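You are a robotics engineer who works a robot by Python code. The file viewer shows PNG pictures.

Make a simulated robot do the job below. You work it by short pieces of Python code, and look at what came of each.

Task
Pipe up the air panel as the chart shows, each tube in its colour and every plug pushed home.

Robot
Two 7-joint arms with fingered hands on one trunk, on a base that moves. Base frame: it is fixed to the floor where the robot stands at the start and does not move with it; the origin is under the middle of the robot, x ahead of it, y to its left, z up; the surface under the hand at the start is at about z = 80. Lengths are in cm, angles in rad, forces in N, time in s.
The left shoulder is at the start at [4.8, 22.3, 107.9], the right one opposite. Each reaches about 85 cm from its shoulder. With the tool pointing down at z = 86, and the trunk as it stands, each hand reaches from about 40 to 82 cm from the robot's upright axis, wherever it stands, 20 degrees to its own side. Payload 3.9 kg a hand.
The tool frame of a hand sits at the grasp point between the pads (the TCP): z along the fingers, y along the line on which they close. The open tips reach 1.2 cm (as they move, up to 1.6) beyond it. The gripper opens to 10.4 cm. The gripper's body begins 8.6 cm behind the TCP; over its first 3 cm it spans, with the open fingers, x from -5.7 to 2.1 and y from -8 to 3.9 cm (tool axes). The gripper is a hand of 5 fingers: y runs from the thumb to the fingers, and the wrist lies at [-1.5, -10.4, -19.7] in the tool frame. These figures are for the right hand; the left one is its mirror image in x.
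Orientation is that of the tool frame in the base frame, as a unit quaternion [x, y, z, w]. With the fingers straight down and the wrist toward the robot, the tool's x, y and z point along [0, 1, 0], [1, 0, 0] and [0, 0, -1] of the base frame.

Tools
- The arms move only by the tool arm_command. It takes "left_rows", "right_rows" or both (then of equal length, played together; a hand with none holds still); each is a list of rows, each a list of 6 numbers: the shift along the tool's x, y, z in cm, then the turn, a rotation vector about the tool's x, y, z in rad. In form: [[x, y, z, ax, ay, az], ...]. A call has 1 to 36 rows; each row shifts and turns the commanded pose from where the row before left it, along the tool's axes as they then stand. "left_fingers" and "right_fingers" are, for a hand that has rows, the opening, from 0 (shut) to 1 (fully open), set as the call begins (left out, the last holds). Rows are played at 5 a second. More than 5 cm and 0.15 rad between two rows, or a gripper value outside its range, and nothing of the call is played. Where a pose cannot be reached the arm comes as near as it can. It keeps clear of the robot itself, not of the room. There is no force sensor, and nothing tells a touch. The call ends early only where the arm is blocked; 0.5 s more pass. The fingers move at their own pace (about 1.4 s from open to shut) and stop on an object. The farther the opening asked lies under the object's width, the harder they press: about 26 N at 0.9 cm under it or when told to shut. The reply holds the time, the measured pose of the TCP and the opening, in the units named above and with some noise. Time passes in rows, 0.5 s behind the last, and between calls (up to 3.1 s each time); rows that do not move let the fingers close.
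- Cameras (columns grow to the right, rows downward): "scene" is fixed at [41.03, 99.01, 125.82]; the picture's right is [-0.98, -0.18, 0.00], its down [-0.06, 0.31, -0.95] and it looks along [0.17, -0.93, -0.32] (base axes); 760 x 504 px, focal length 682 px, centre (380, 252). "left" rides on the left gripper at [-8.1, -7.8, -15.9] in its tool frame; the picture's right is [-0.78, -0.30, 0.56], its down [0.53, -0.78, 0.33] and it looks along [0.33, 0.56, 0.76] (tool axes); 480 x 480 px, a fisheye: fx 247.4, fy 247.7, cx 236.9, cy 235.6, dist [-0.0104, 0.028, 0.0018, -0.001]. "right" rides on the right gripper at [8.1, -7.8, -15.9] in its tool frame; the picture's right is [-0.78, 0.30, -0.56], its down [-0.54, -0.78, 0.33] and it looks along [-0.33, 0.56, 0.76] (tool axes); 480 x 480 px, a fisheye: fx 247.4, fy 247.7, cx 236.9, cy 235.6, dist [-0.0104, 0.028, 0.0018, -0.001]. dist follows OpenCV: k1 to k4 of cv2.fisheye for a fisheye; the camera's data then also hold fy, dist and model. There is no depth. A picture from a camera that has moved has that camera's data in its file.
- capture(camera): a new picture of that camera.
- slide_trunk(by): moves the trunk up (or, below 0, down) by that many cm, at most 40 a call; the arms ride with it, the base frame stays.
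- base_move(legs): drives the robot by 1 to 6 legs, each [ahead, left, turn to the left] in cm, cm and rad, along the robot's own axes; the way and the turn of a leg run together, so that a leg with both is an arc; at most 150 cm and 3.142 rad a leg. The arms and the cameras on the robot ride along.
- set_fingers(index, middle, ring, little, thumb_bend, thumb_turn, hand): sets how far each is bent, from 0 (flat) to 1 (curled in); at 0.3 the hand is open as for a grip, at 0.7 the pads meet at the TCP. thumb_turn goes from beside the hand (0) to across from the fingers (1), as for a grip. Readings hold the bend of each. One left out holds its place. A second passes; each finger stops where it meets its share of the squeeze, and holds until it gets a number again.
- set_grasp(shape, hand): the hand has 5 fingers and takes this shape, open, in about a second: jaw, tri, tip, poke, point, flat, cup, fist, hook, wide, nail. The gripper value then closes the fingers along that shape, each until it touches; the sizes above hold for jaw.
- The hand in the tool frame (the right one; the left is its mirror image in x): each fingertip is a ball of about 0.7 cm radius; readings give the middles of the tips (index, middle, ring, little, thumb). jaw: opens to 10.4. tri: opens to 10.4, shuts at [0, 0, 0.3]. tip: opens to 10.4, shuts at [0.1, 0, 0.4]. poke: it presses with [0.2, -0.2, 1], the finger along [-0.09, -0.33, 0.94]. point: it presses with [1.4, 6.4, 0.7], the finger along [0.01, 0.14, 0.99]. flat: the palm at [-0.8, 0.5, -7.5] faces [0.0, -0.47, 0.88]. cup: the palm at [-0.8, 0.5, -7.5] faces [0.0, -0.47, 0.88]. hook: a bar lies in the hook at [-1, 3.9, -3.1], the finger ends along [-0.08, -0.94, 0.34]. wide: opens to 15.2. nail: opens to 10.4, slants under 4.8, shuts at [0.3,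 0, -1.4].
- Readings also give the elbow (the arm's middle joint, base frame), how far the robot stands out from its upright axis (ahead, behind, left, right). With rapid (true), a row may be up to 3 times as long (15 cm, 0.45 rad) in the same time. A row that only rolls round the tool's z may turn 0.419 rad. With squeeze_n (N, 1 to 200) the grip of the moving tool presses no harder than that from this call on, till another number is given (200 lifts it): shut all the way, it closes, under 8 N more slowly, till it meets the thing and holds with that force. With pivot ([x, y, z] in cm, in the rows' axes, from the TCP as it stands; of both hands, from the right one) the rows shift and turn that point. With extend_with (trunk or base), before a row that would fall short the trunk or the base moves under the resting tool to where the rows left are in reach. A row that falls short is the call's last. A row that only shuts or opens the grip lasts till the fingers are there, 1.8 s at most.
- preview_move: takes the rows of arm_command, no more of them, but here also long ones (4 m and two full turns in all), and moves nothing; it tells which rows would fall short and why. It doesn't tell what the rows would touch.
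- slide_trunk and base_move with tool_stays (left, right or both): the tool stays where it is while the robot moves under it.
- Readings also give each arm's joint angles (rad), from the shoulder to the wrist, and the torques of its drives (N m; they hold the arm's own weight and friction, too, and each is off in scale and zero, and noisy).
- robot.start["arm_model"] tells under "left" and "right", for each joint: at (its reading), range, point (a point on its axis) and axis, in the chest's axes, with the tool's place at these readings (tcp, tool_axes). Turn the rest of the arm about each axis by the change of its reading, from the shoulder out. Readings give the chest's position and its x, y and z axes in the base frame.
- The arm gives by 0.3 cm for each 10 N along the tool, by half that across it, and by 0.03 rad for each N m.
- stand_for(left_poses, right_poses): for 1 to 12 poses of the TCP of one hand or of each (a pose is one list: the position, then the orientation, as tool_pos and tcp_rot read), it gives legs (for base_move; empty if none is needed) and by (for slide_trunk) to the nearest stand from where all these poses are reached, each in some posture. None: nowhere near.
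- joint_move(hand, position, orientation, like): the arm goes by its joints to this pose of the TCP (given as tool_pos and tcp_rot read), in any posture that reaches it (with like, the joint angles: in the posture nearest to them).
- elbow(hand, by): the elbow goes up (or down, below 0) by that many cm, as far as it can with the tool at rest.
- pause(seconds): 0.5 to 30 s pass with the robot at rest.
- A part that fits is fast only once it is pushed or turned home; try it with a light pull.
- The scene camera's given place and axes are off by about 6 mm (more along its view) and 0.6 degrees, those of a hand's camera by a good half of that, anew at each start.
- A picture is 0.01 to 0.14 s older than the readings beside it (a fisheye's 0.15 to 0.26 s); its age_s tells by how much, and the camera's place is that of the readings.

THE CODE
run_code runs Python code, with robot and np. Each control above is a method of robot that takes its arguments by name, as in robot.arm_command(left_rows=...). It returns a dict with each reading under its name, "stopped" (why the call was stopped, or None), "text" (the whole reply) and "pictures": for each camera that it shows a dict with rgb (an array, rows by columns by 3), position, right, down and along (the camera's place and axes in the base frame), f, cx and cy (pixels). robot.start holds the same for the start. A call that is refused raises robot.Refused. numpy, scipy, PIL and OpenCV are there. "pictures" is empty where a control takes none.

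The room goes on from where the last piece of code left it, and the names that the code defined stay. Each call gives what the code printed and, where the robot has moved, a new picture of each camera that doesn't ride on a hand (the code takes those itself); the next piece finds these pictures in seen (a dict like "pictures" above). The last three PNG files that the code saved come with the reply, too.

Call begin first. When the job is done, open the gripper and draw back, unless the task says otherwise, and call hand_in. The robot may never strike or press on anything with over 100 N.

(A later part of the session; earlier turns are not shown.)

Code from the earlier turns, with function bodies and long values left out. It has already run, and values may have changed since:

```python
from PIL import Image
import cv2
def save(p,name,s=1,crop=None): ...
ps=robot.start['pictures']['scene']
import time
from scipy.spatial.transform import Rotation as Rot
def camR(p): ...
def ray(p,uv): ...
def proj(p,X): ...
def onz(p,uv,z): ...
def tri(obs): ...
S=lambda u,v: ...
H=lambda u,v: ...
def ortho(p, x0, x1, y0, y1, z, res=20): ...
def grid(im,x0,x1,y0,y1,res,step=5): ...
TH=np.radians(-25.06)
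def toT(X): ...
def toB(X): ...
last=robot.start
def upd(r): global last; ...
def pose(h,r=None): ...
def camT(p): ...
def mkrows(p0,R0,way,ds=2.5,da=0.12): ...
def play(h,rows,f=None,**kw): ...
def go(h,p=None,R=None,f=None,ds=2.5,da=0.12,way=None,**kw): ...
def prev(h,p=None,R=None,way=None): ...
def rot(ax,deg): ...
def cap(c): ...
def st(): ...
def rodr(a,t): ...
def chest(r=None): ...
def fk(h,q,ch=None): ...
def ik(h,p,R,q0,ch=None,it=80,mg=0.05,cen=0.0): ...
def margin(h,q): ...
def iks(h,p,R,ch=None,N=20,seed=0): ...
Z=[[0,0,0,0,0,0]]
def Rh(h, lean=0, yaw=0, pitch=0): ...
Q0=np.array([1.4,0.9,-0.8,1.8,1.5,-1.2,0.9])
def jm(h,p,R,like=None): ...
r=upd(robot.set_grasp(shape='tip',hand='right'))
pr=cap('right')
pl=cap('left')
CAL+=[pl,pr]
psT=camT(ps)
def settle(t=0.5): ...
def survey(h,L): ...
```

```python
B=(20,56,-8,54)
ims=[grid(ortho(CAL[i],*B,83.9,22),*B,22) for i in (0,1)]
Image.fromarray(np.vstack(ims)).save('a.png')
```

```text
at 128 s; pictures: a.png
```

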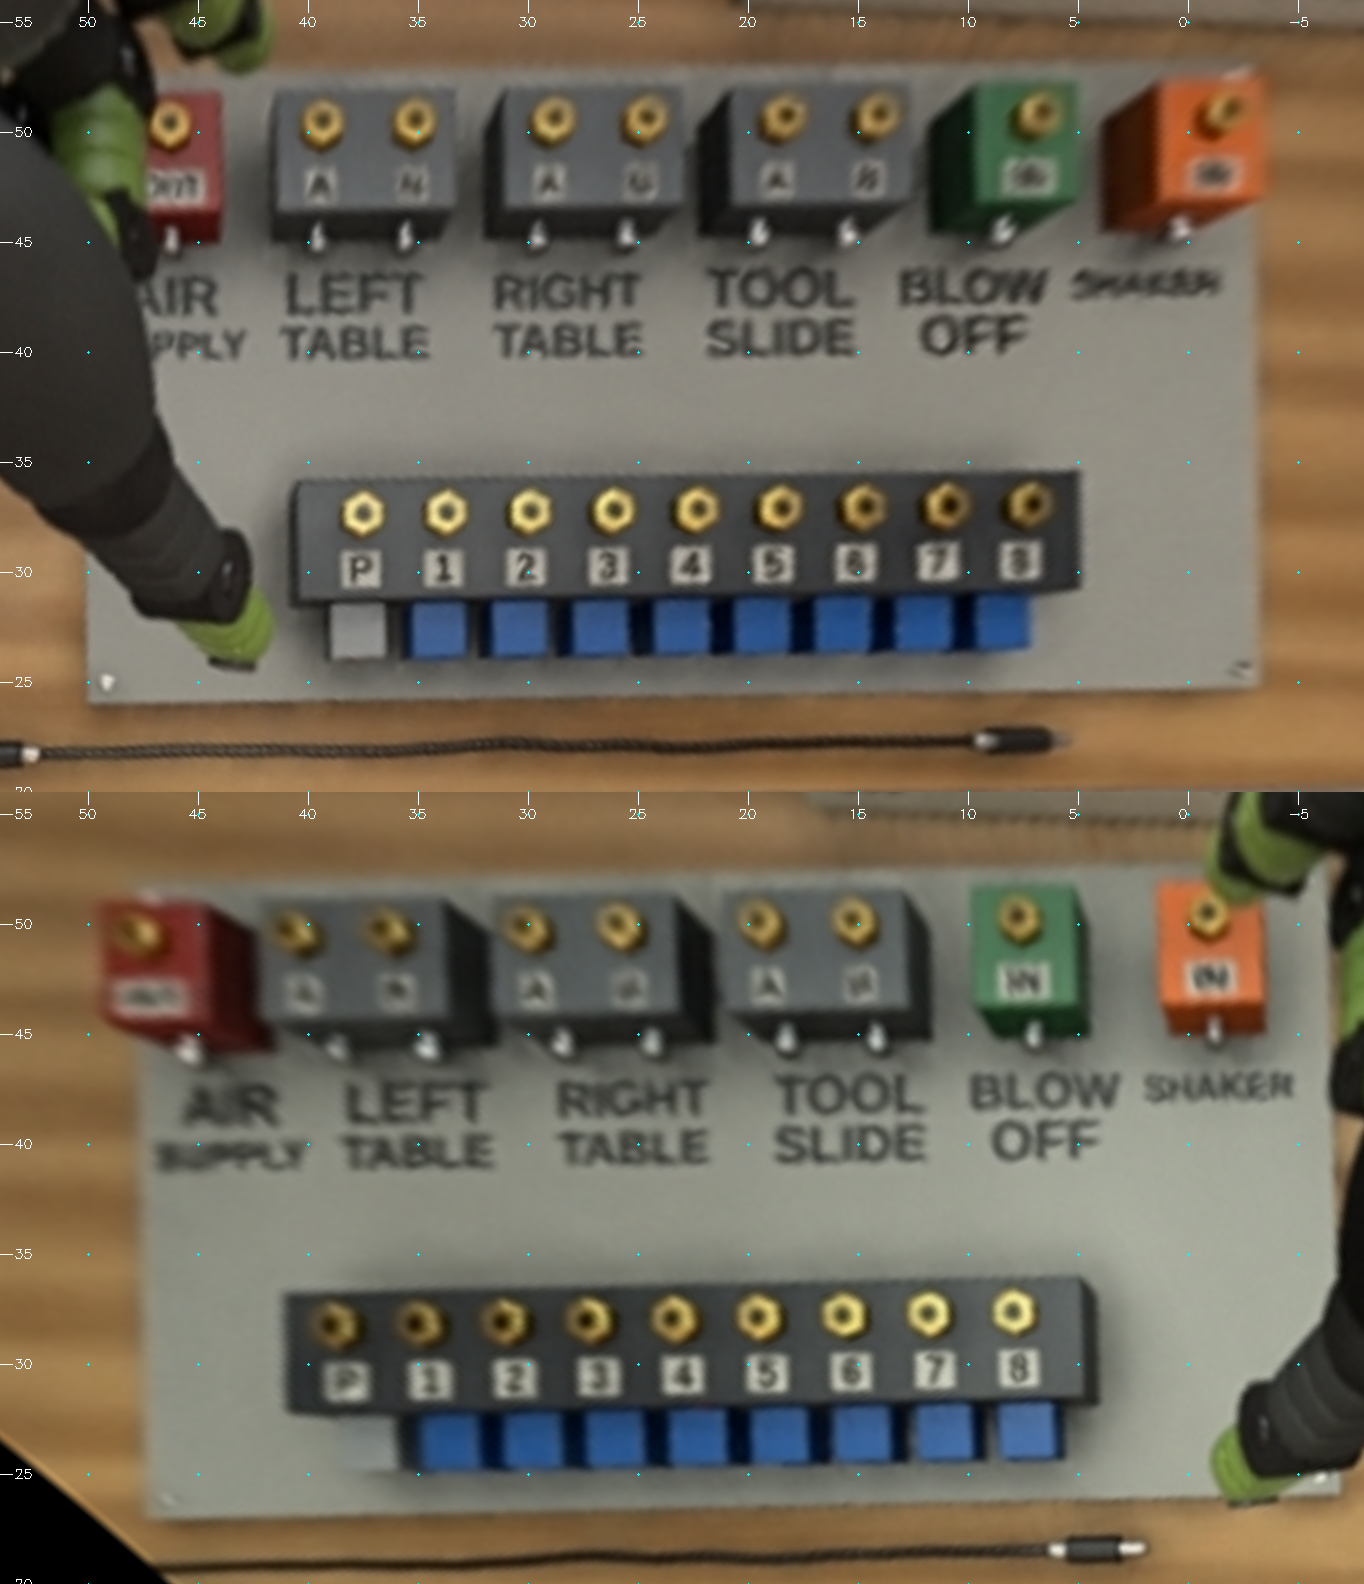

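```python
from scipy.optimize import least_squares
SK={}
for i,n in enumerate('P12345678'): SK[n]=np.array([32.3+i*.055,38.0-i*3.8,84.0])
for n,y in (('OUT',46.8),('LA',39.8),('LB',35.6),('RA',29.3),('RB',25.1),('TA',18.9),('TB',14.7),('BL',7.2),('SH',-1.3)): SK[n]=np.array([50.1+(46.8-y)*.014,y,84.0])
CORR={'left':np.zeros(6),'right':np.zeros(6),'scene':np.zeros(6)}
def cc(p,c=None):
    if p.get('corr'): return p
    c=CORR[p.get('hand','scene')] if c is None else c
    R=camR(p); q=dict(p); q['position']=p['position']+R@c[:3]; R=R@Rot.from_rotvec(c[3:]).as_matrix()
    q['right'],q['down'],q['along']=R.T; q['corr']=True
    return q
def patch(p,X,hw=2.0,res=25):
    g=np.arange(-int(hw*res),int(hw*res)+1)/res
    G=np.stack(np.broadcast_arrays(X[0]-g[:,None],X[1]-g[None,:],X[2]),-1)
    uv=proj(p,G).astype(np.float32)
    return cv2.remap(p['rgb'],uv[...,0],uv[...,1],cv2.INTER_CUBIC)
g_=np.arange(-19,20)/25; rr=np.hypot(g_[:,None],g_[None,:]); TM=cv2.GaussianBlur(((rr>0.38)&(rr<1.2)).astype(np.float32),(0,0),2.0); TMask=(rr<0.72).astype(np.float32)
def findsock(p,X,hw=1.9):
    uv=proj(p,X)
    if not(10<uv[0]<p['rgb'].shape[1]-10 and 10<uv[1]<p['rgb'].shape[0]-10): return None
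    im=patch(p,X,hw).astype(np.float32)
    v=np.sqrt(np.clip(im[...,0]+im[...,1]-0*im[...,2],1,None))
    m=cv2.matchTemplate(v,TM,cv2.TM_CCOEFF_NORMED,mask=TMask)
    yl=cv2.filter2D(((im[...,1]-im[...,2])/(im[...,1]+10)>0.25)*(im[...,0]>im[...,1]).astype(np.float32),-1,((rr>.48)&(rr<.72))/((rr>.48)&(rr<.72)).sum())[19:-19,19:-19]
    m=np.nan_to_num(m); mm=m*(yl>0.75)
    i,j=np.unravel_index(mm.argmax(),m.shape)
    if mm[i,j]<0.7 or i in(0,m.shape[0]-1) or j in (0,m.shape[1]-1): return None
    di=.5*(m[i-1,j]-m[i+1,j])/(m[i-1,j]-2*m[i,j]+m[i+1,j]); dj=.5*(m[i,j-1]-m[i,j+1])/(m[i,j-1]-2*m[i,j]+m[i,j+1])
    c=(m.shape[0]-1)/2
    Y=X+np.array([-(i+di-c)/25,-(j+dj-c)/25,0])
    return proj(p,Y),m[i,j],Y
names=list(SK)
def bundle(hw):
    OB=[]
    for vi,p in enumerate(CAL):
        q=cc(p)
        for k,n in enumerate(names):
            d=SK[n]-q['position']; D=np.linalg.norm(d)
            if D>48 or -d[2]/D<0.55: continue
            o=findsock(q,SK[n],hw)
            if o: OB.append((vi,k,o[0]))
    views=sorted(set(o[0] for o in OB)); 
    by={v:(np.array([o[1] for o in OB if o[0]==v]),np.array([o[2] for o in OB if o[0]==v])) for v in views}
    def unpack(x):
        P=np.c_[x[12:48].reshape(18,2),np.r_[[x[48]]*9,[x[49]]*9]]
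        return {'left':x[:6],'right':x[6:12]},P,x[50:].reshape(-1,6)
    def res(x):
        C,P,V=unpack(x); out=[]
        for j,v in enumerate(views):
            q=cc(CAL[v],C[CAL[v]['hand']]+V[j]); out.append((proj(q,P[by[v][0]])-by[v][1]).ravel()/0.25)
        out.append((V/np.r_[[.04]*3,[.002]*3]).ravel())
        return np.concatenate(out)
    x0=np.r_[CORR['left'],CORR['right'],np.array([SK[n][:2] for n in names]).ravel(),SK['P'][2],SK['OUT'][2],np.zeros(6*len(views))]
    s=least_squares(res,x0,loss='soft_l1',f_scale=1.5,x_scale='jac')
    C,P,V=unpack(s.x); CORR.update({k:v.copy() for k,v in C.items()})
    for k,n in enumerate(names): SK[n]=P[k]
    e=s.fun[:2*len(OB)]*.25
    print(len(OB),len(views),'median px',np.median(np.abs(e)),'rms',e.std(),'view sd',V.std(0)*[1,1,1,100,100,100])
    return V,views
t0=time.time()
bundle(1.9);V,views=bundle(1.2)
print({k:np.r_[v[:3],np.degrees(v[3:])] for k,v in CORR.items()})
for n in names: print(n,SK[n])
print(time.time()-t0)
```

```text
232 25 median px 0.046640434606374015 rms 0.0802115982048091 view sd [0.02 0.02 0.03 0.09 0.11 0.1 ]
241 25 median px 0.0473309854417181 rms 0.07502961928064268 view sd [0.02 0.02 0.03 0.09 0.11 0.09]
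{'left': array([ 0.04,  0.09, -0.61, -0.26, -0.01, -0.2 ]), 'right': array([ 0.3 , -0.09,  0.25,  0.18,  0.38, -0.03]), 'scene': array([0., 0., 0., 0., 0., 0.])}
P [32.14 37.63 84.59]
1 [32.21 33.83 84.59]
2 [32.27 30.03 84.59]
3 [32.35 26.24 84.59]
4 [32.43 22.44 84.59]
5 [32.5  18.64 84.59]
6 [32.57 14.84 84.59]
7 [32.64 11.04 84.59]
8 [32.71  7.24 84.59]
OUT [49.68 46.47 84.63]
LA [49.82 39.58 84.63]
LB [49.89 35.39 84.63]
RA [50.01 29.09 84.63]
RB [50.09 24.89 84.63]
TA [50.21 18.59 84.63]
TB [50.28 14.4  84.63]
BL [50.43  7.   84.63]
SH [50.59 -1.51 84.63]
30.772307872772217
at 128 s; pictures: none, as the robot has not moved
```

```python
sc={'P':(655,813),'1':(697,779),'2':(737,745),'3':(774,716),'4':(808,688),'5':(840,661),'6':(870,637),'7':(899,613),'8':(927,591),'OUT':(204,775),'LA':(301,720),'LB':(356,689),'RA':(429,645),'RB':(476,619),'TA':(538,582),'TB':(577,561),'BL':(642,523),'SH':(708,485)}
def r_(c): 
    q=cc(psT,c); return np.r_[np.concatenate([(proj(q,SK[n])-S(*uv))/.4 for n,uv in sc.items()]),c[:3]/.7,c[3:]/.01]
s=least_squares(r_,np.zeros(6)); CORR['scene']=s.x; print(s.x[:3],np.degrees(s.x[3:]),s.fun[:36].std()*.4)
T3=lambda u,v:((u+.5)/3-.5,(v+.5)/3-.5)
print('plug tip',tri([(cc(CAL[8]),T3(676,978)),(cc(CAL[1]),H(333,735))]))
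print('collar end',tri([(cc(CAL[8]),T3(540,941)),(cc(CAL[1]),H(286,717)),(cc(CAL[0]),H(859,595))]))
print('screw',tri([(cc(CAL[0]),H(474,743)),(cc(CAL[3]),H(317,604)),(cc(CAL[2]),H(764,641)),(cc(psT),S(672,1083))]))
ims=[]
for i in (7,8,9):
    Bx=(17,23,-1,11); ims.append(grid(ortho(cc(CAL[i]),*Bx,81.2,60),*Bx,60,1))
Image.fromarray(np.vstack(ims)).save('a.png')
Image.fromarray(np.hstack([patch(cc(CAL[i]),SK[n],1.5,100) for i,n in ((6,'6'),(6,'3'),(8,'8'),(7,'7'))])).save('b.png')
```

```text
[ 0.54 -0.08  0.46] [ 0.24 -0.14 -0.24] 0.2235414639323779
plug tip (array([22.24,  2.01, 80.76]), array([0.08, 0.08]))
collar end (array([21.97,  6.64, 80.74]), array([0.02, 0.08, 0.06]))
screw (array([24.63, 49.51, 81.04]), array([0.05, 0.03, 0.08, 0.04]))
at 128 s; pictures: a.png, b.png
```

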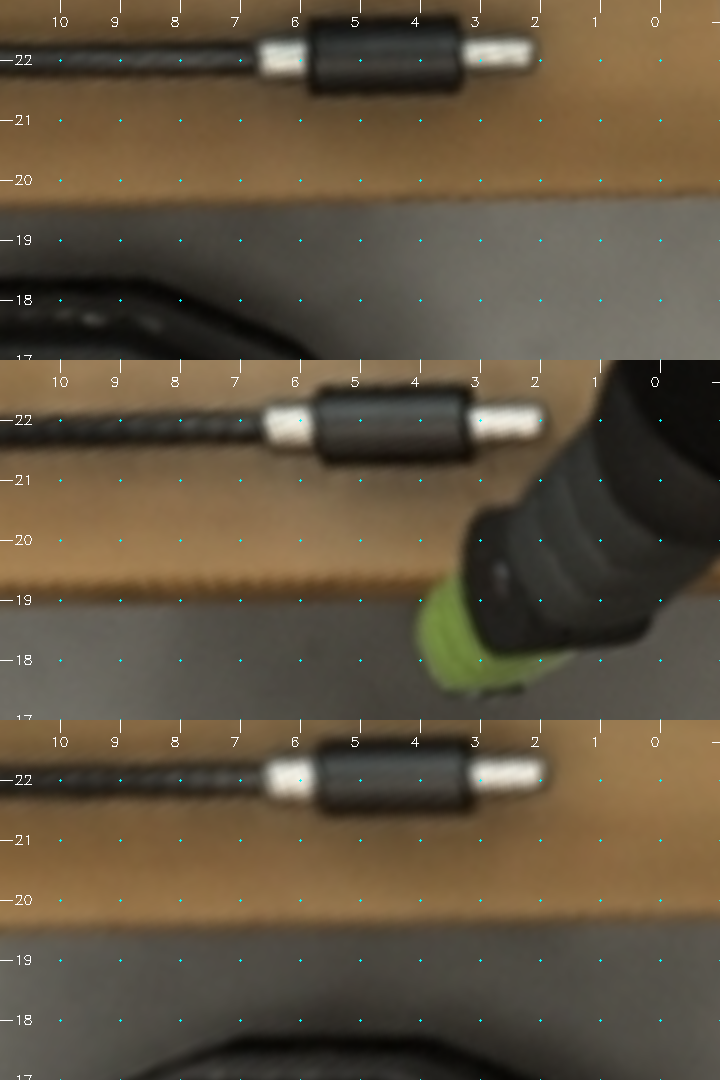

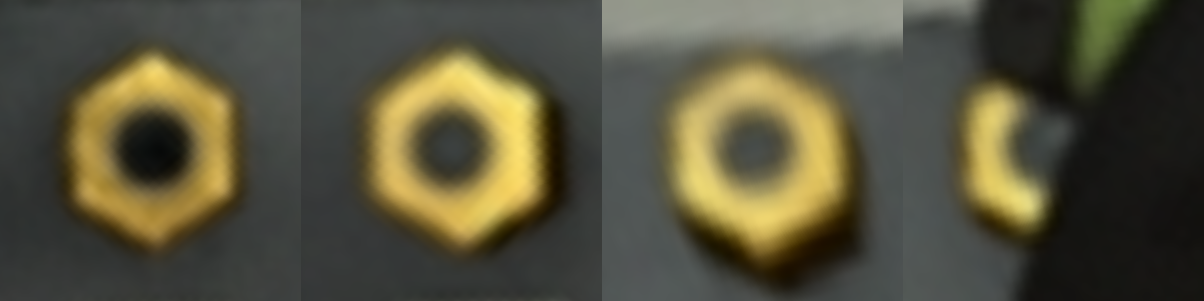

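```python
ZT=80.1; ZP=80.75
def base():
    b=last['robot x, y, heading']; return np.r_[toT([b[0],b[1],0])[:2],b[2]-TH]
def drive(x,y,hd=0.0,**kw):
    b=base(); d=rot('z',-np.degrees(b[2]))@np.array([x-b[0],y-b[1],0]); dh=np.radians(hd)-b[2]
    legs=[]
    if np.hypot(d[0],d[1])>0.5: legs.append([float(d[0]),float(d[1]),0.])
    if abs(dh)>0.02: legs.append([0.,0.,float(dh)])
    if legs: return upd(robot.base_move(legs=legs,**kw))
go('left',[20,45,112],Rh('left',20),ds=4)
drive(-15,-20)
go('right',[50,-45,105],Rh('right',30,10),ds=4); settle()
pa=cc(cap('right'))
go('right',[35,-42,98],Rh('right',30,10),ds=4); settle()
pb=cc(cap('right'))
st()
B=(15,90,-60,-15)
Image.fromarray(np.hstack([grid(ortho(p,*B,ZP,16),*B,16) for p in (pa,pb)])).save('a.png'); save(pa,'r.png',2)
```

```text
left [ 24.79   4.02 112.16] x [ 0.    0.94 -0.34] y [1.   0.   0.01] z [ 0.01 -0.34 -0.94] w 10.38 q [ 2.27  1.31 -1.36  2.11  1.78 -1.48  1.02] elb [ -0.98  32.5  113.88]
right [ 34.94 -41.96  98.21] x [-0.15  0.85  0.5 ] y [ 0.99  0.17 -0.  ] z [-0.09  0.5  -0.86] w 9.19 q [ 1.39  1.14 -0.96  1.93  1.58 -1.11  0.75] elb [  4.23 -72.71 104.22]
base [-14.92 -21.03] -0.6 trunk [-19.9, 19.2] t 139.2
at 139 s; pictures: scene, a.png, r.png
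```

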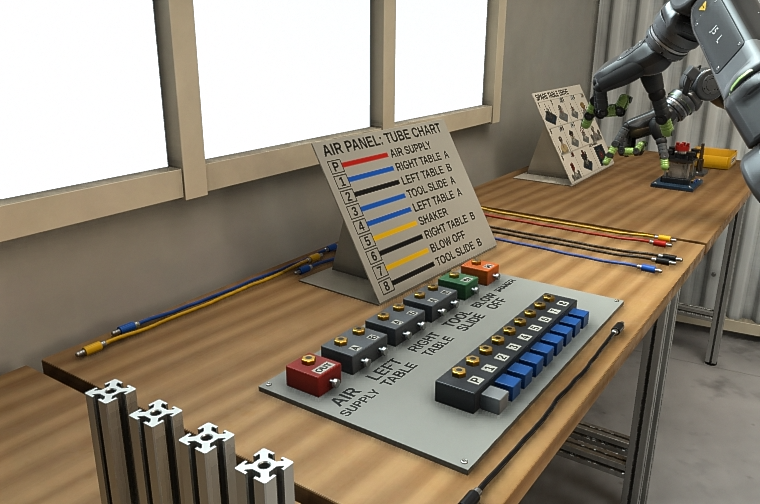

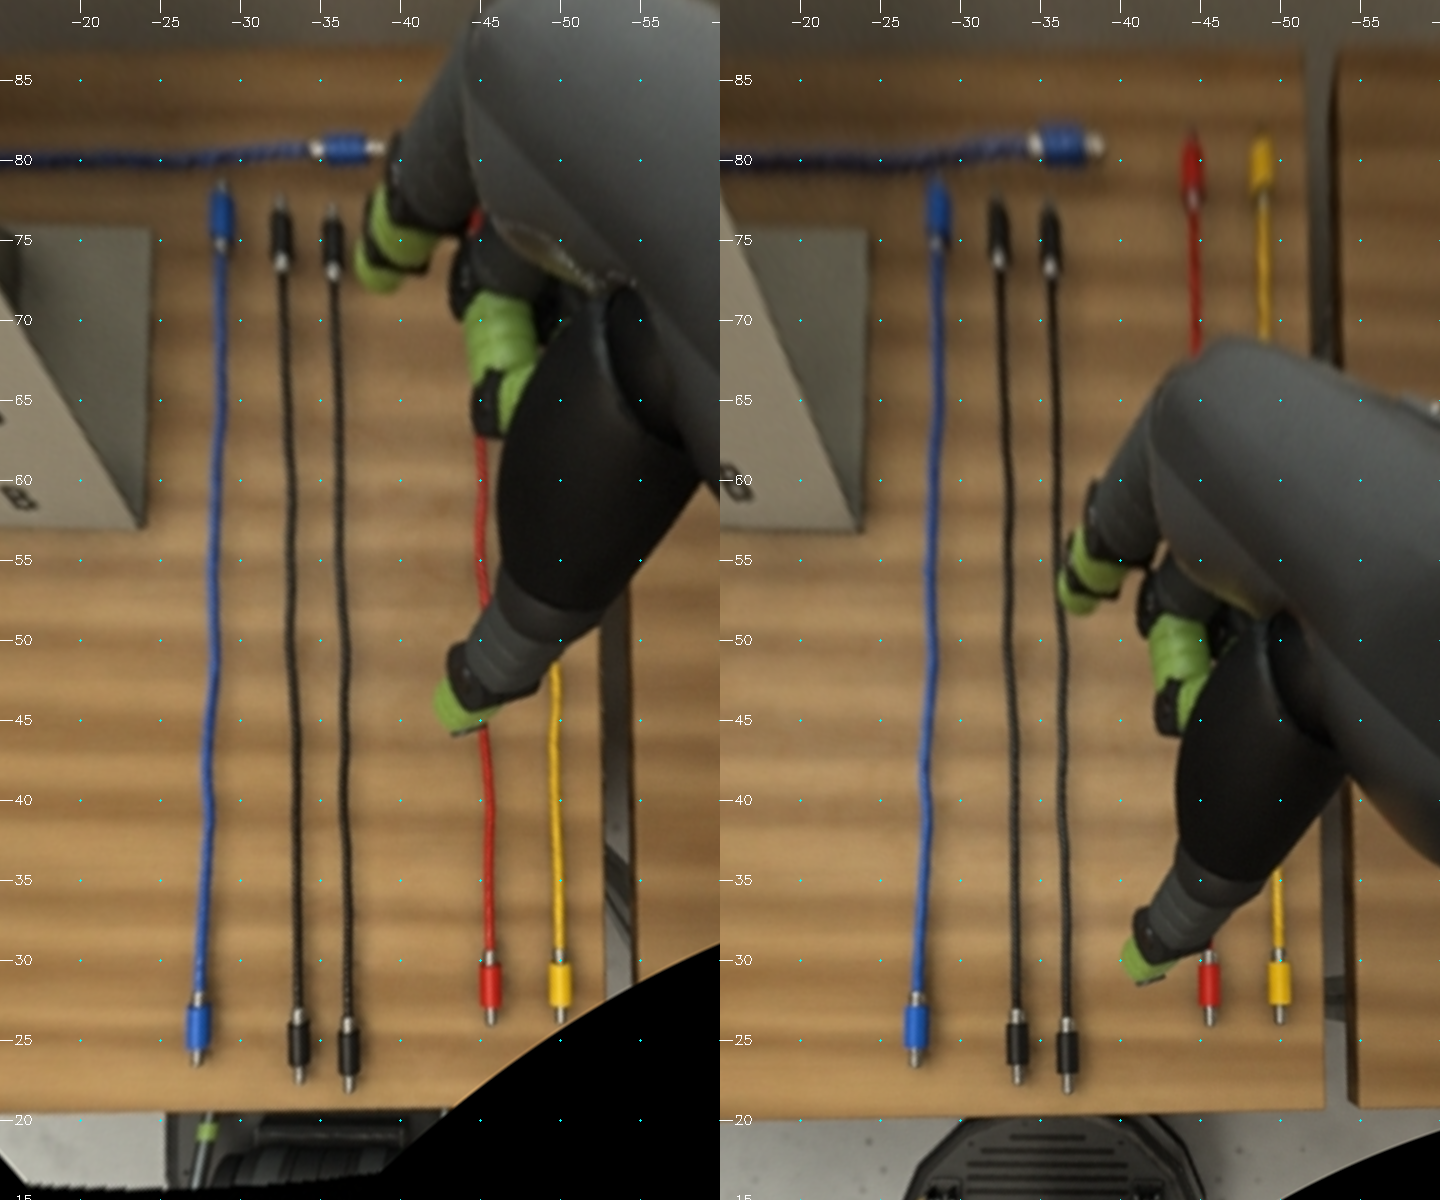

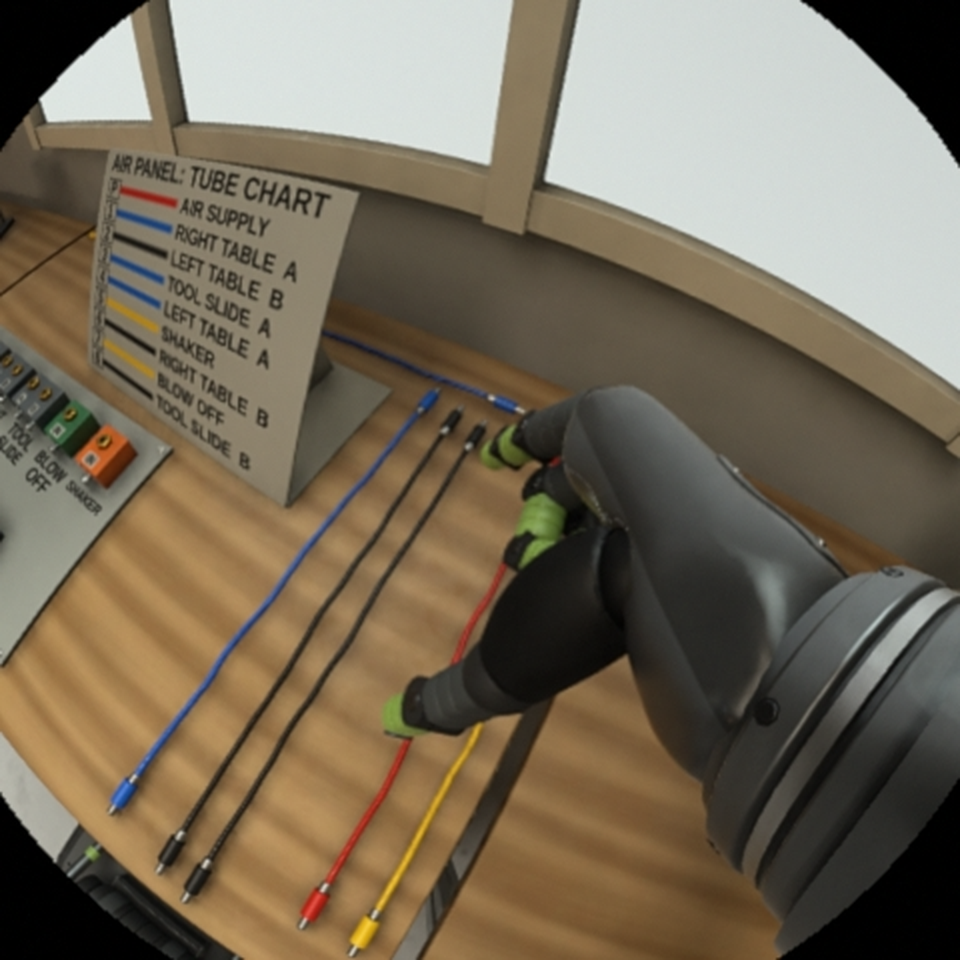

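```python
def chest_at(x,y,hd,dz=0):
    b=base(); t,R=chest(); Rb=rot('z',np.degrees(b[2])); tl=Rb.T@(t-[b[0],b[1],0]); Rl=Rb.T@R
    Rn=rot('z',hd); return Rn@tl+[x,y,dz],Rn@Rl
def best(h,p,R,ch,seeds=None):
    out=[]
    for s in (seeds or [Q0,[1.2,.6,-1.2,1.2,0,0.5,1.5],[1.2,.6,-.5,1.2,-1.5,1.0,-1.5],[1.2,.6,-1,1.2,0.5,-1,2]]):
        q,n=ik(h,np.array(p,float),R,s,ch,cen=.5)
        if n<3e-3: out.append(q)
    return out
for bx in (0,8):
  for by in (-20,-35):
    for dz in (0,12):
        ch=chest_at(bx,by,0,dz)
        for q in best('right',[79.7,-44.5,81],Rh('right',-42,90),ch)[:2]:
            P=fk('right',q,ch)[2]; print(bx,by,dz,q,round(margin('right',q),2),P[3],P[5])
print(last['stands out'])
```

```text
8 -20 0 [ 1.1   0.53 -0.59  0.99  1.44 -1.05 -1.82] 0.93 [ 37.64 -57.45  92.87] [ 67.61 -54.95  96.66]
8 -20 0 [ 1.35  0.68 -1.24  0.99 -1.18  0.77  1.28] 0.96 [ 38.07 -61.18  99.26] [ 67.61 -54.94  96.67]
8 -20 12 [ 1.    0.36 -0.42  0.67  1.4  -0.97 -2.19] 0.63 [ 37.74 -52.73 101.32] [ 67.61 -54.95  96.66]
8 -20 12 [ 1.17  0.51 -1.16  0.67 -1.04  0.74  0.9 ] 0.63 [ 38.71 -56.42 105.66] [ 67.61 -54.94  96.67]
8 -35 0 [ 1.17  0.38 -0.87  1.09  1.29 -0.86 -1.46] 0.78 [ 40.3  -67.65  93.31] [ 67.61 -54.95  96.66]
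8 -35 0 [ 1.43  0.49 -1.42  1.09 -1.44  0.58  1.71] 0.89 [ 41.78 -70.44 100.07] [ 67.61 -54.94  96.67]
8 -35 12 [ 1.02  0.24 -0.76  0.81  1.35 -0.72 -1.82] 0.64 [ 38.81 -63.43 100.79] [ 67.61 -54.95  96.66]
8 -35 12 [ 1.22  0.35 -1.36  0.81 -1.24  0.49  1.3 ] 0.75 [ 41.01 -66.29 105.73] [ 67.61 -54.94  96.67]
[56.6, 41.5, 60.4, 59.0]
at 139 s; pictures: none, as the robot has not moved
```

```python
def zoom(p,X,hw=3.0,res=60,up=(0,0,1)):
    # virtual pinhole picture centred on X, res px per cm at X's distance
    p=cc(p); X=np.asarray(X,float); o=p['position']; a=X-o; D=np.linalg.norm(a); a/=D
    u=np.array(up,float); d=-(u-a*(u@a)); d/=np.linalg.norm(d); r=np.cross(d,a)
    n=int(hw*res); g=np.arange(-n,n)/res
    G=X+g[None,:,None]*r+g[:,None,None]*d
    uv=proj(p,G).astype(np.float32)
    return dict(rgb=cv2.remap(p['rgb'],uv[...,0],uv[...,1],cv2.INTER_LANCZOS4),position=o,right=r,down=d,along=a,f=D*res,cx=n,cy=n,corr=True)
def mark(z,pts,col=(0,255,255),r=3):
    im=z['rgb']
    for X in pts:
        u,v=proj(z,X); cv2.circle(im,(int(round(u)),int(round(v))),r,col,-1 if r<4 else 1,cv2.LINE_AA)
    return z
def show(zs,name='a.png',cols=3,gam=0.8):
    ims=[(255*(z['rgb']/255.)**gam).astype(np.uint8) for z in zs]
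    while len(ims)%cols and len(ims)>cols: ims.append(np.zeros_like(ims[0]))
    Image.fromarray(np.vstack([np.hstack(ims[i:i+cols]) for i in range(0,len(ims),cols)])).save(name)
def tips(h):
    p,R=pose(h); return p+np.array(last[h+'_fingertips'])@R.T
Rp=Rh('right',0,89)
print(prev('right',way=[([28.4,-45.55,88],Rp),([28.4,-45.55,81.2],Rp)]))
go('right',[28.4,-45.55,88],Rp,f=0.3,ds=3)
go('right',[28.4,-45.55,83.5],Rp); settle()
pa=cc(cap('right')); st(); print(tips('right'))
B=(22,35,-52,-39)
Image.fromarray(grid(ortho(pa,*B,ZP,60),*B,60,1)).save('a.png'); save(pa,'r.png',2)
```

```text
every row is in reach
right fingertips at the last pose, as now bent (base frame): [[8.9, -48.0, 81.0], [6.9, -54.1, 85.9], [8.2, -55.0, 86.7], [9.1, -55.6, 87.4], [3.6, -58.7, 81.1]]
off by 0.41 cm 0.004 rad
left [ 24.79   4.02 112.16] x [ 0.    0.94 -0.34] y [1.   0.   0.01] z [ 0.01 -0.34 -0.94] w 10.38 q [ 2.27  1.31 -1.36  2.11  1.78 -1.48  1.02] elb [ -1.17  32.53 113.43]
right [ 28.38 -45.21  83.39] x [-1.    0.02  0.  ] y [ 0.02  1.   -0.  ] z [-0. -0. -1.] w 3.34 q [ 1.14  1.09 -0.99  1.82  1.87 -1.31 -0.96] elb [  3.94 -71.73  99.58]
base [-14.92 -21.03] -0.6 trunk [-19.9, 19.2] t 145.6
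[[ 28.44 -42.91  82.97]
 [ 29.33 -45.71  87.99]
 [ 30.85 -45.96  88.88]
 [ 32.   -46.07  89.54]
 [ 28.4  -47.63  83.12]]
at 146 s; pictures: scene, a.png, r.png
```

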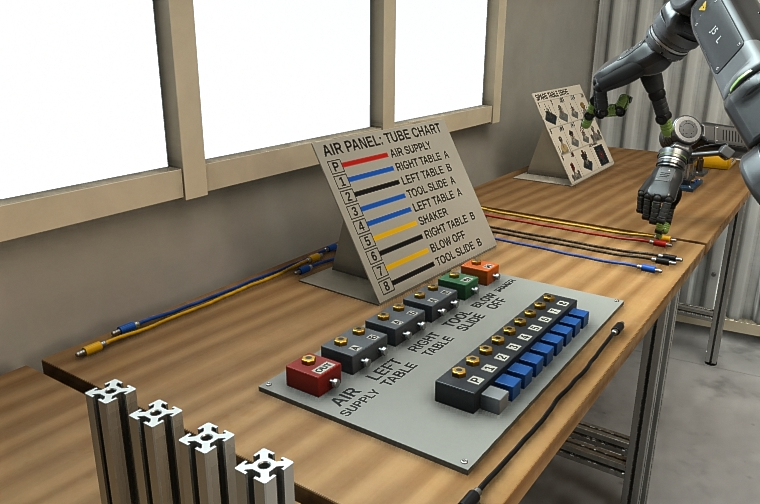

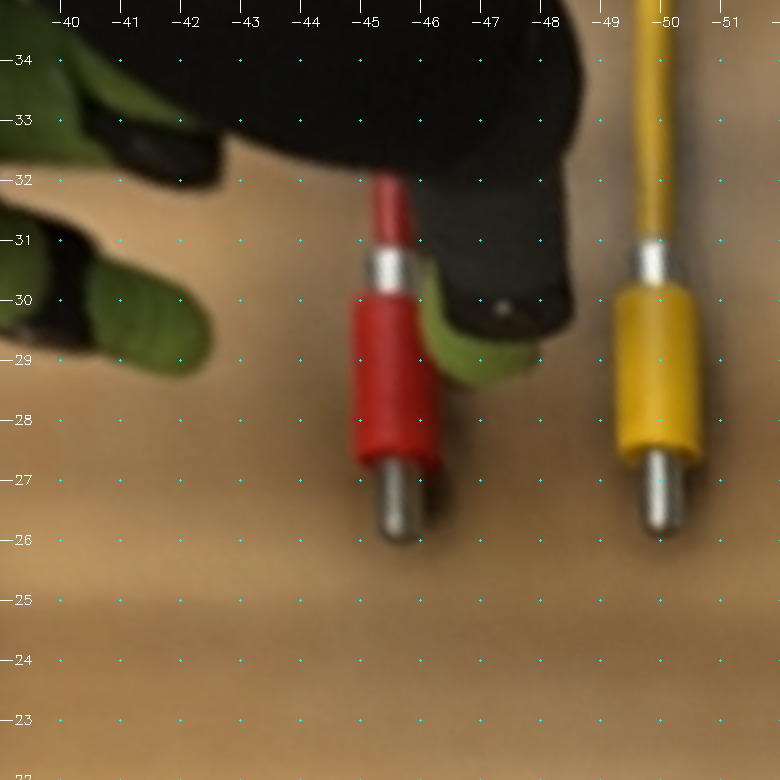

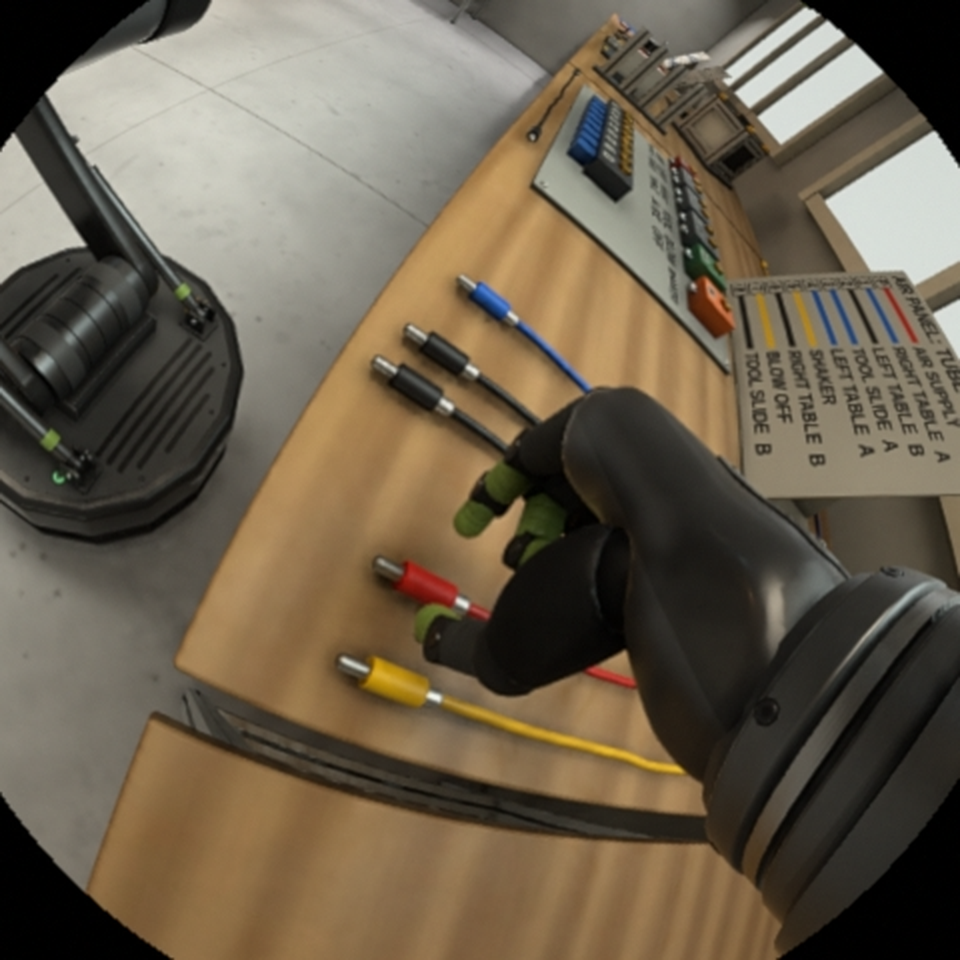

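```python
def mpose(h,n=2):
    P=[];Q=[]
    for i in range(n):
        settle(); p,R=pose(h); P.append(p);Q.append(R)
    return np.mean(P,0),Rot.from_matrix(np.array(Q)).mean().as_matrix()
def fine(h,p,R,tol=0.06,it=3,ds=1.5,**kw):
    p=np.asarray(p,float)
    for i in range(it):
        p0,R0=mpose(h,2 if i else 1)
        if np.linalg.norm(p0-p)<tol and Rot.from_matrix(R0.T@R).magnitude()<0.006: return p0,R0
        r=play(h,mkrows(p0,R0,[(p,R)],ds,0.1),**kw)
        if r.get('stopped'): break
    return mpose(h,1)
def rel(h,d,ds=1.0,f=None,**kw):
    p0,R0=pose(h); return play(h,mkrows(p0,R0,[(p0+np.asarray(d,float),R0)],ds),f,**kw)
def hs(h): print(h,pose(h)[0],'w',last[h+'_width'],'tips',last[h+'_fingertips'][0],last[h+'_fingertips'][4],'bend',last[h+'_bend'])
Rp=Rh('right',0,93)
fine('right',[28.7,-45.55,82.5],Rp); hs('right')
rel('right',[0,0,-1.35],0.5); settle(); hs('right')
play('right',Z,0.0,squeeze_n=15); settle(); hs('right')
z1=zoom(cap('right'),pose('right')[0],4,50,up=(1,0,0))
rel('right',[0,0,4],0.8); settle(); hs('right')
z2=zoom(cap('right'),pose('right')[0],4,50,up=(1,0,0))
show([z1,z2])
```

```text
right [ 28.75 -45.44  82.43] w 3.34 tips [-0.01, 2.31, 0.42] [-0.07, -2.41, 0.27] bend [0.58, 0.93, 0.95, 0.96, 0.57, 1.0]
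right [ 28.8  -45.5   81.24] w 2.93 tips [0.02, 1.86, 0.28] [-0.11, -2.02, 0.14] bend [0.61, 0.93, 0.95, 0.97, 0.59, 1.0]
right [ 28.9  -45.55  81.23] w 1.04 tips [0.18, 0.98, 0.4] [-0.07, -1.31, 0.27] bend [0.68, 0.95, 0.97, 0.98, 0.66, 1.0]
right [ 28.8  -45.54  85.06] w 0.95 tips [0.27, 0.94, 0.32] [0.08, -1.23, 0.17] bend [0.68, 1.0, 1.0, 1.0, 0.66, 1.0]
at 155 s; pictures: scene, a.png
```

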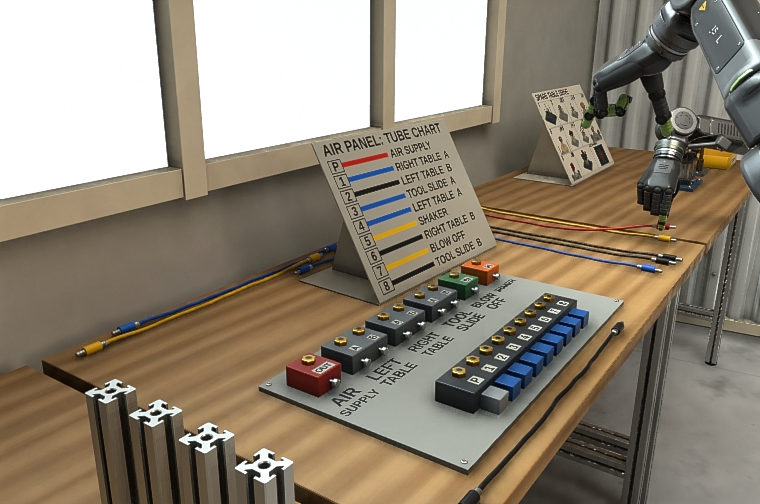

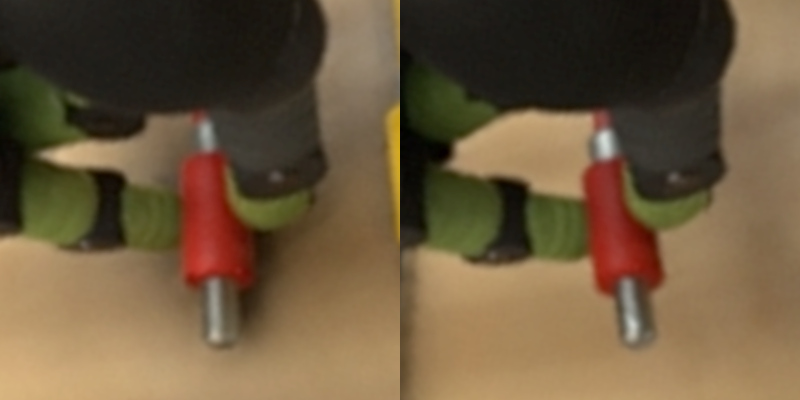

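```python
go('left',[20,15,112],Rh('left',20),ds=4)
go('right',[36,-42,103],Rh('right',0,93),ds=2); settle(1); hs('right')
pa=cap('right'); pb=cap('left'); sc_=cap('scene')
show([zoom(pa,pose('right')[0],4,50,up=(1,0,0))])
save(pb,'l.png',2); save(sc_,'s.png',4,(460,60,760,300))
```

```text
right [ 36.04 -41.87 102.83] w 0.85 tips [0.27, 0.94, 0.32] [0.42, -1.29, 0.28] bend [0.68, 1.0, 1.0, 1.0, 0.66, 1.0]
at 161 s; pictures: scene, a.png, l.png, s.png
```

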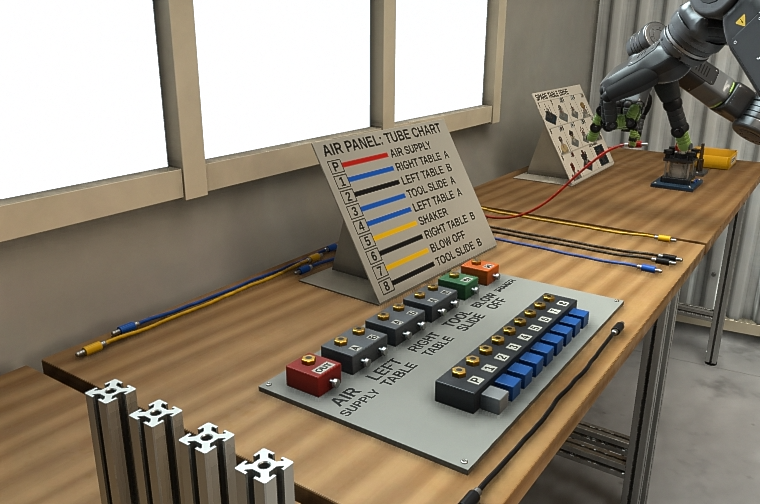

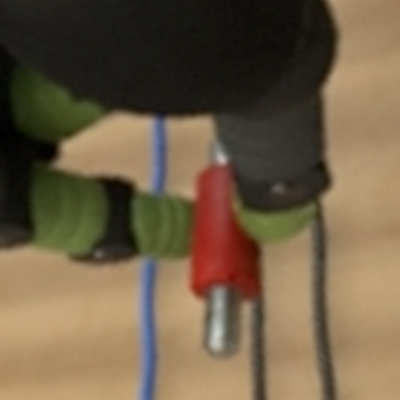

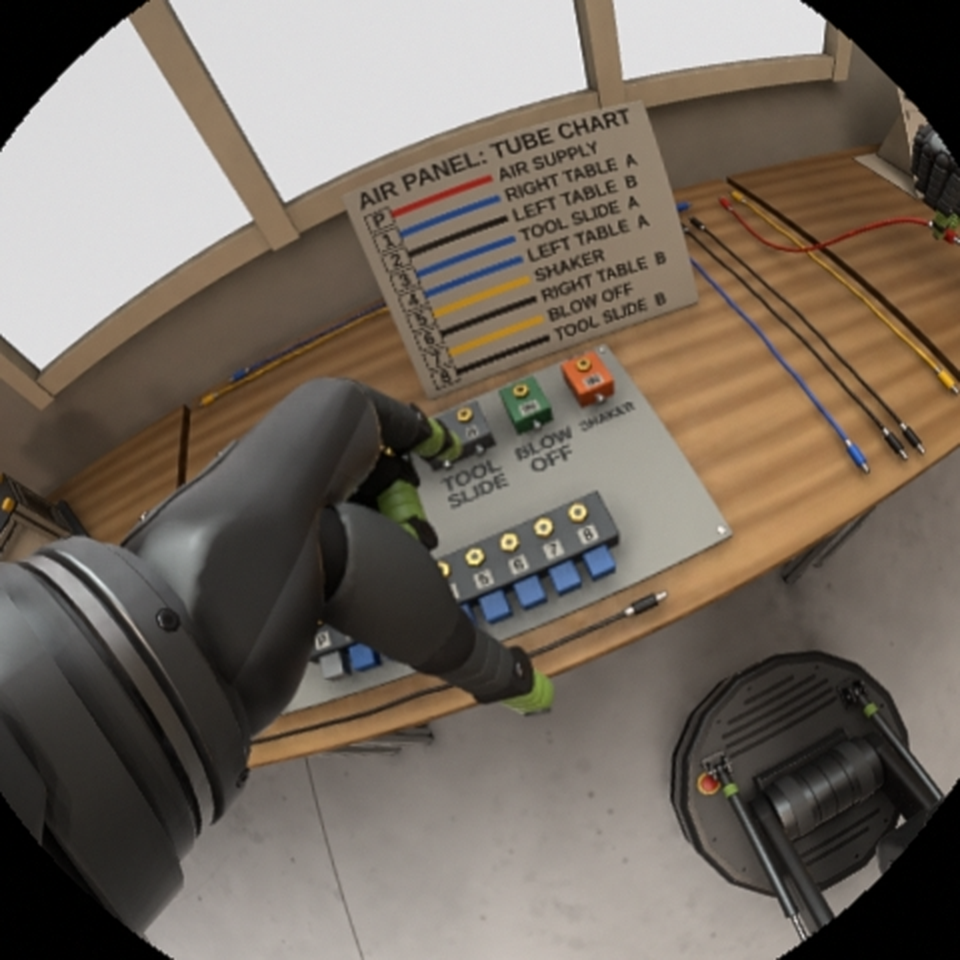

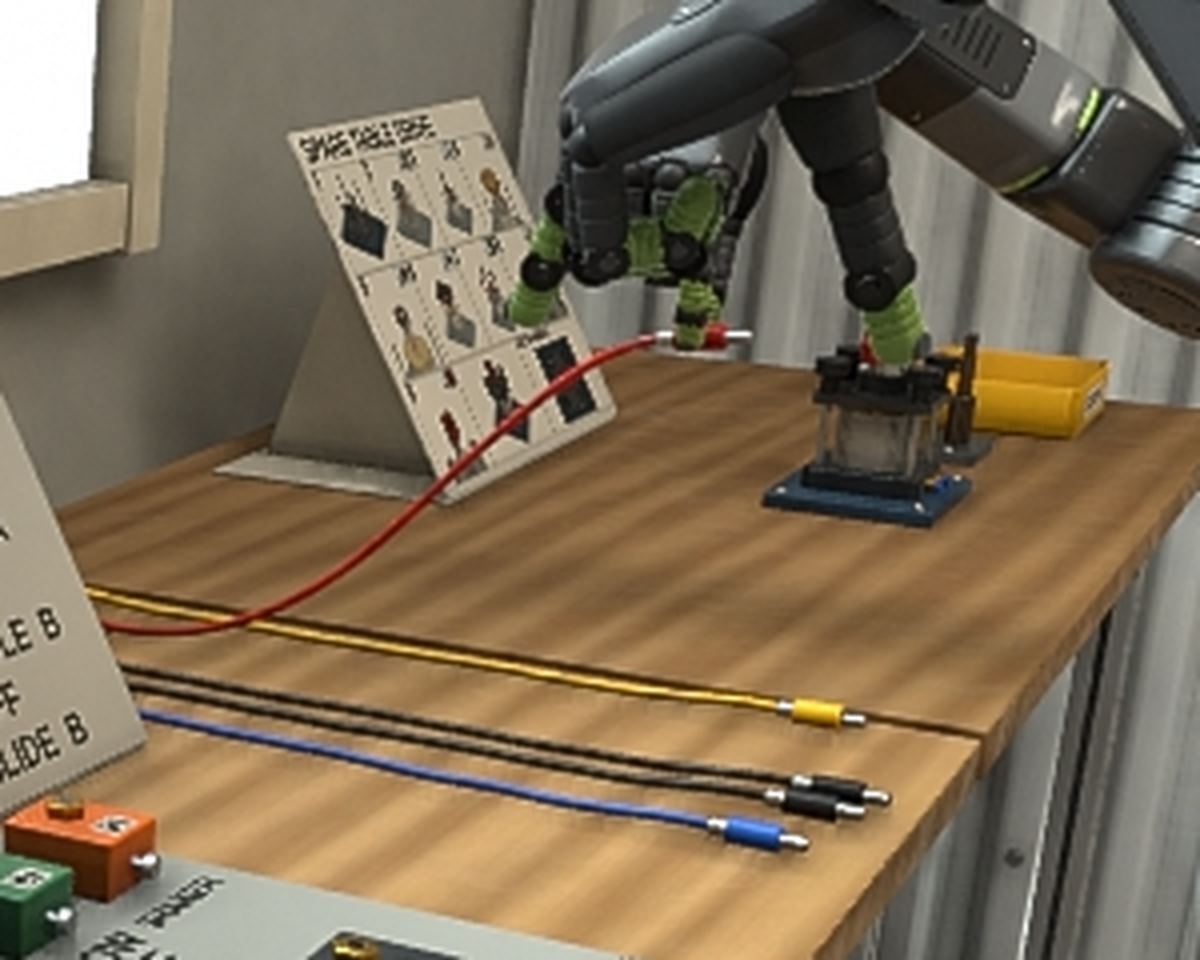

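```python
def Rxz(x,z):
    x=np.array(x,float);x/=np.linalg.norm(x);z=np.array(z,float);z-=x*(z@x);z/=np.linalg.norm(z);return np.array([x,np.cross(z,x),z]).T
way=[([40,-39,118],Rh('right',0,90,35)),([40,-35,132],Rxz([-.7,0.2,.6],[0,.9,-.3])),([38,-30,143],Rxz([0,0.15,1],[.6,.8,0]))]
print(prev('right',way=way))
go('right',way=way[:2],ds=2,da=.08); hs('right')
go('right',way=way[2:],ds=2,da=.08); settle(2); hs('right'); st()
pb=cap('left'); sc_=cap('scene')
save(pb,'l.png',2); save(sc_,'s.png',4,(460,0,760,300))
```

```text
every row is in reach
right fingertips at the last pose, as now bent (base frame): [[22.2, -43.9, 143.5], [16.0, -45.8, 142.9], [15.3, -46.2, 141.4], [14.7, -46.6, 140.2], [21.0, -41.9, 143.4]]
right [ 39.86 -35.13 132.16] w 0.9 tips [0.27, 0.94, 0.32] [0.23, -1.17, 0.12] bend [0.68, 1.0, 1.0, 1.0, 0.66, 1.0]
right [ 37.87 -29.87 142.79] w 0.01 tips [0.17, 0.35, 0.4] [-0.11, -0.54, 0.27] bend [0.7, 1.0, 1.0, 1.0, 0.7, 1.0]
left [ 19.97  14.82 111.99] x [-0.    0.94 -0.35] y [1. 0. 0.] z [ 0.   -0.35 -0.94] w 10.38 q [ 2.26  1.59 -1.27  2.04  1.9  -1.61  0.69] elb [ -9.05  33.84 109.11]
right [ 37.87 -29.87 142.79] x [-0.    0.16  0.99] y [ 0.8 -0.6  0.1] z [ 0.61  0.79 -0.13] w 0.01 q [ 2.4   0.69 -1.29  1.69  1.09 -1.15  2.33] elb [  9.55 -62.62 125.29]
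base [-14.92 -21.03] -0.6 trunk [-19.9, 19.2] t 170.9
at 171 s; pictures: scene, l.png, s.png
```

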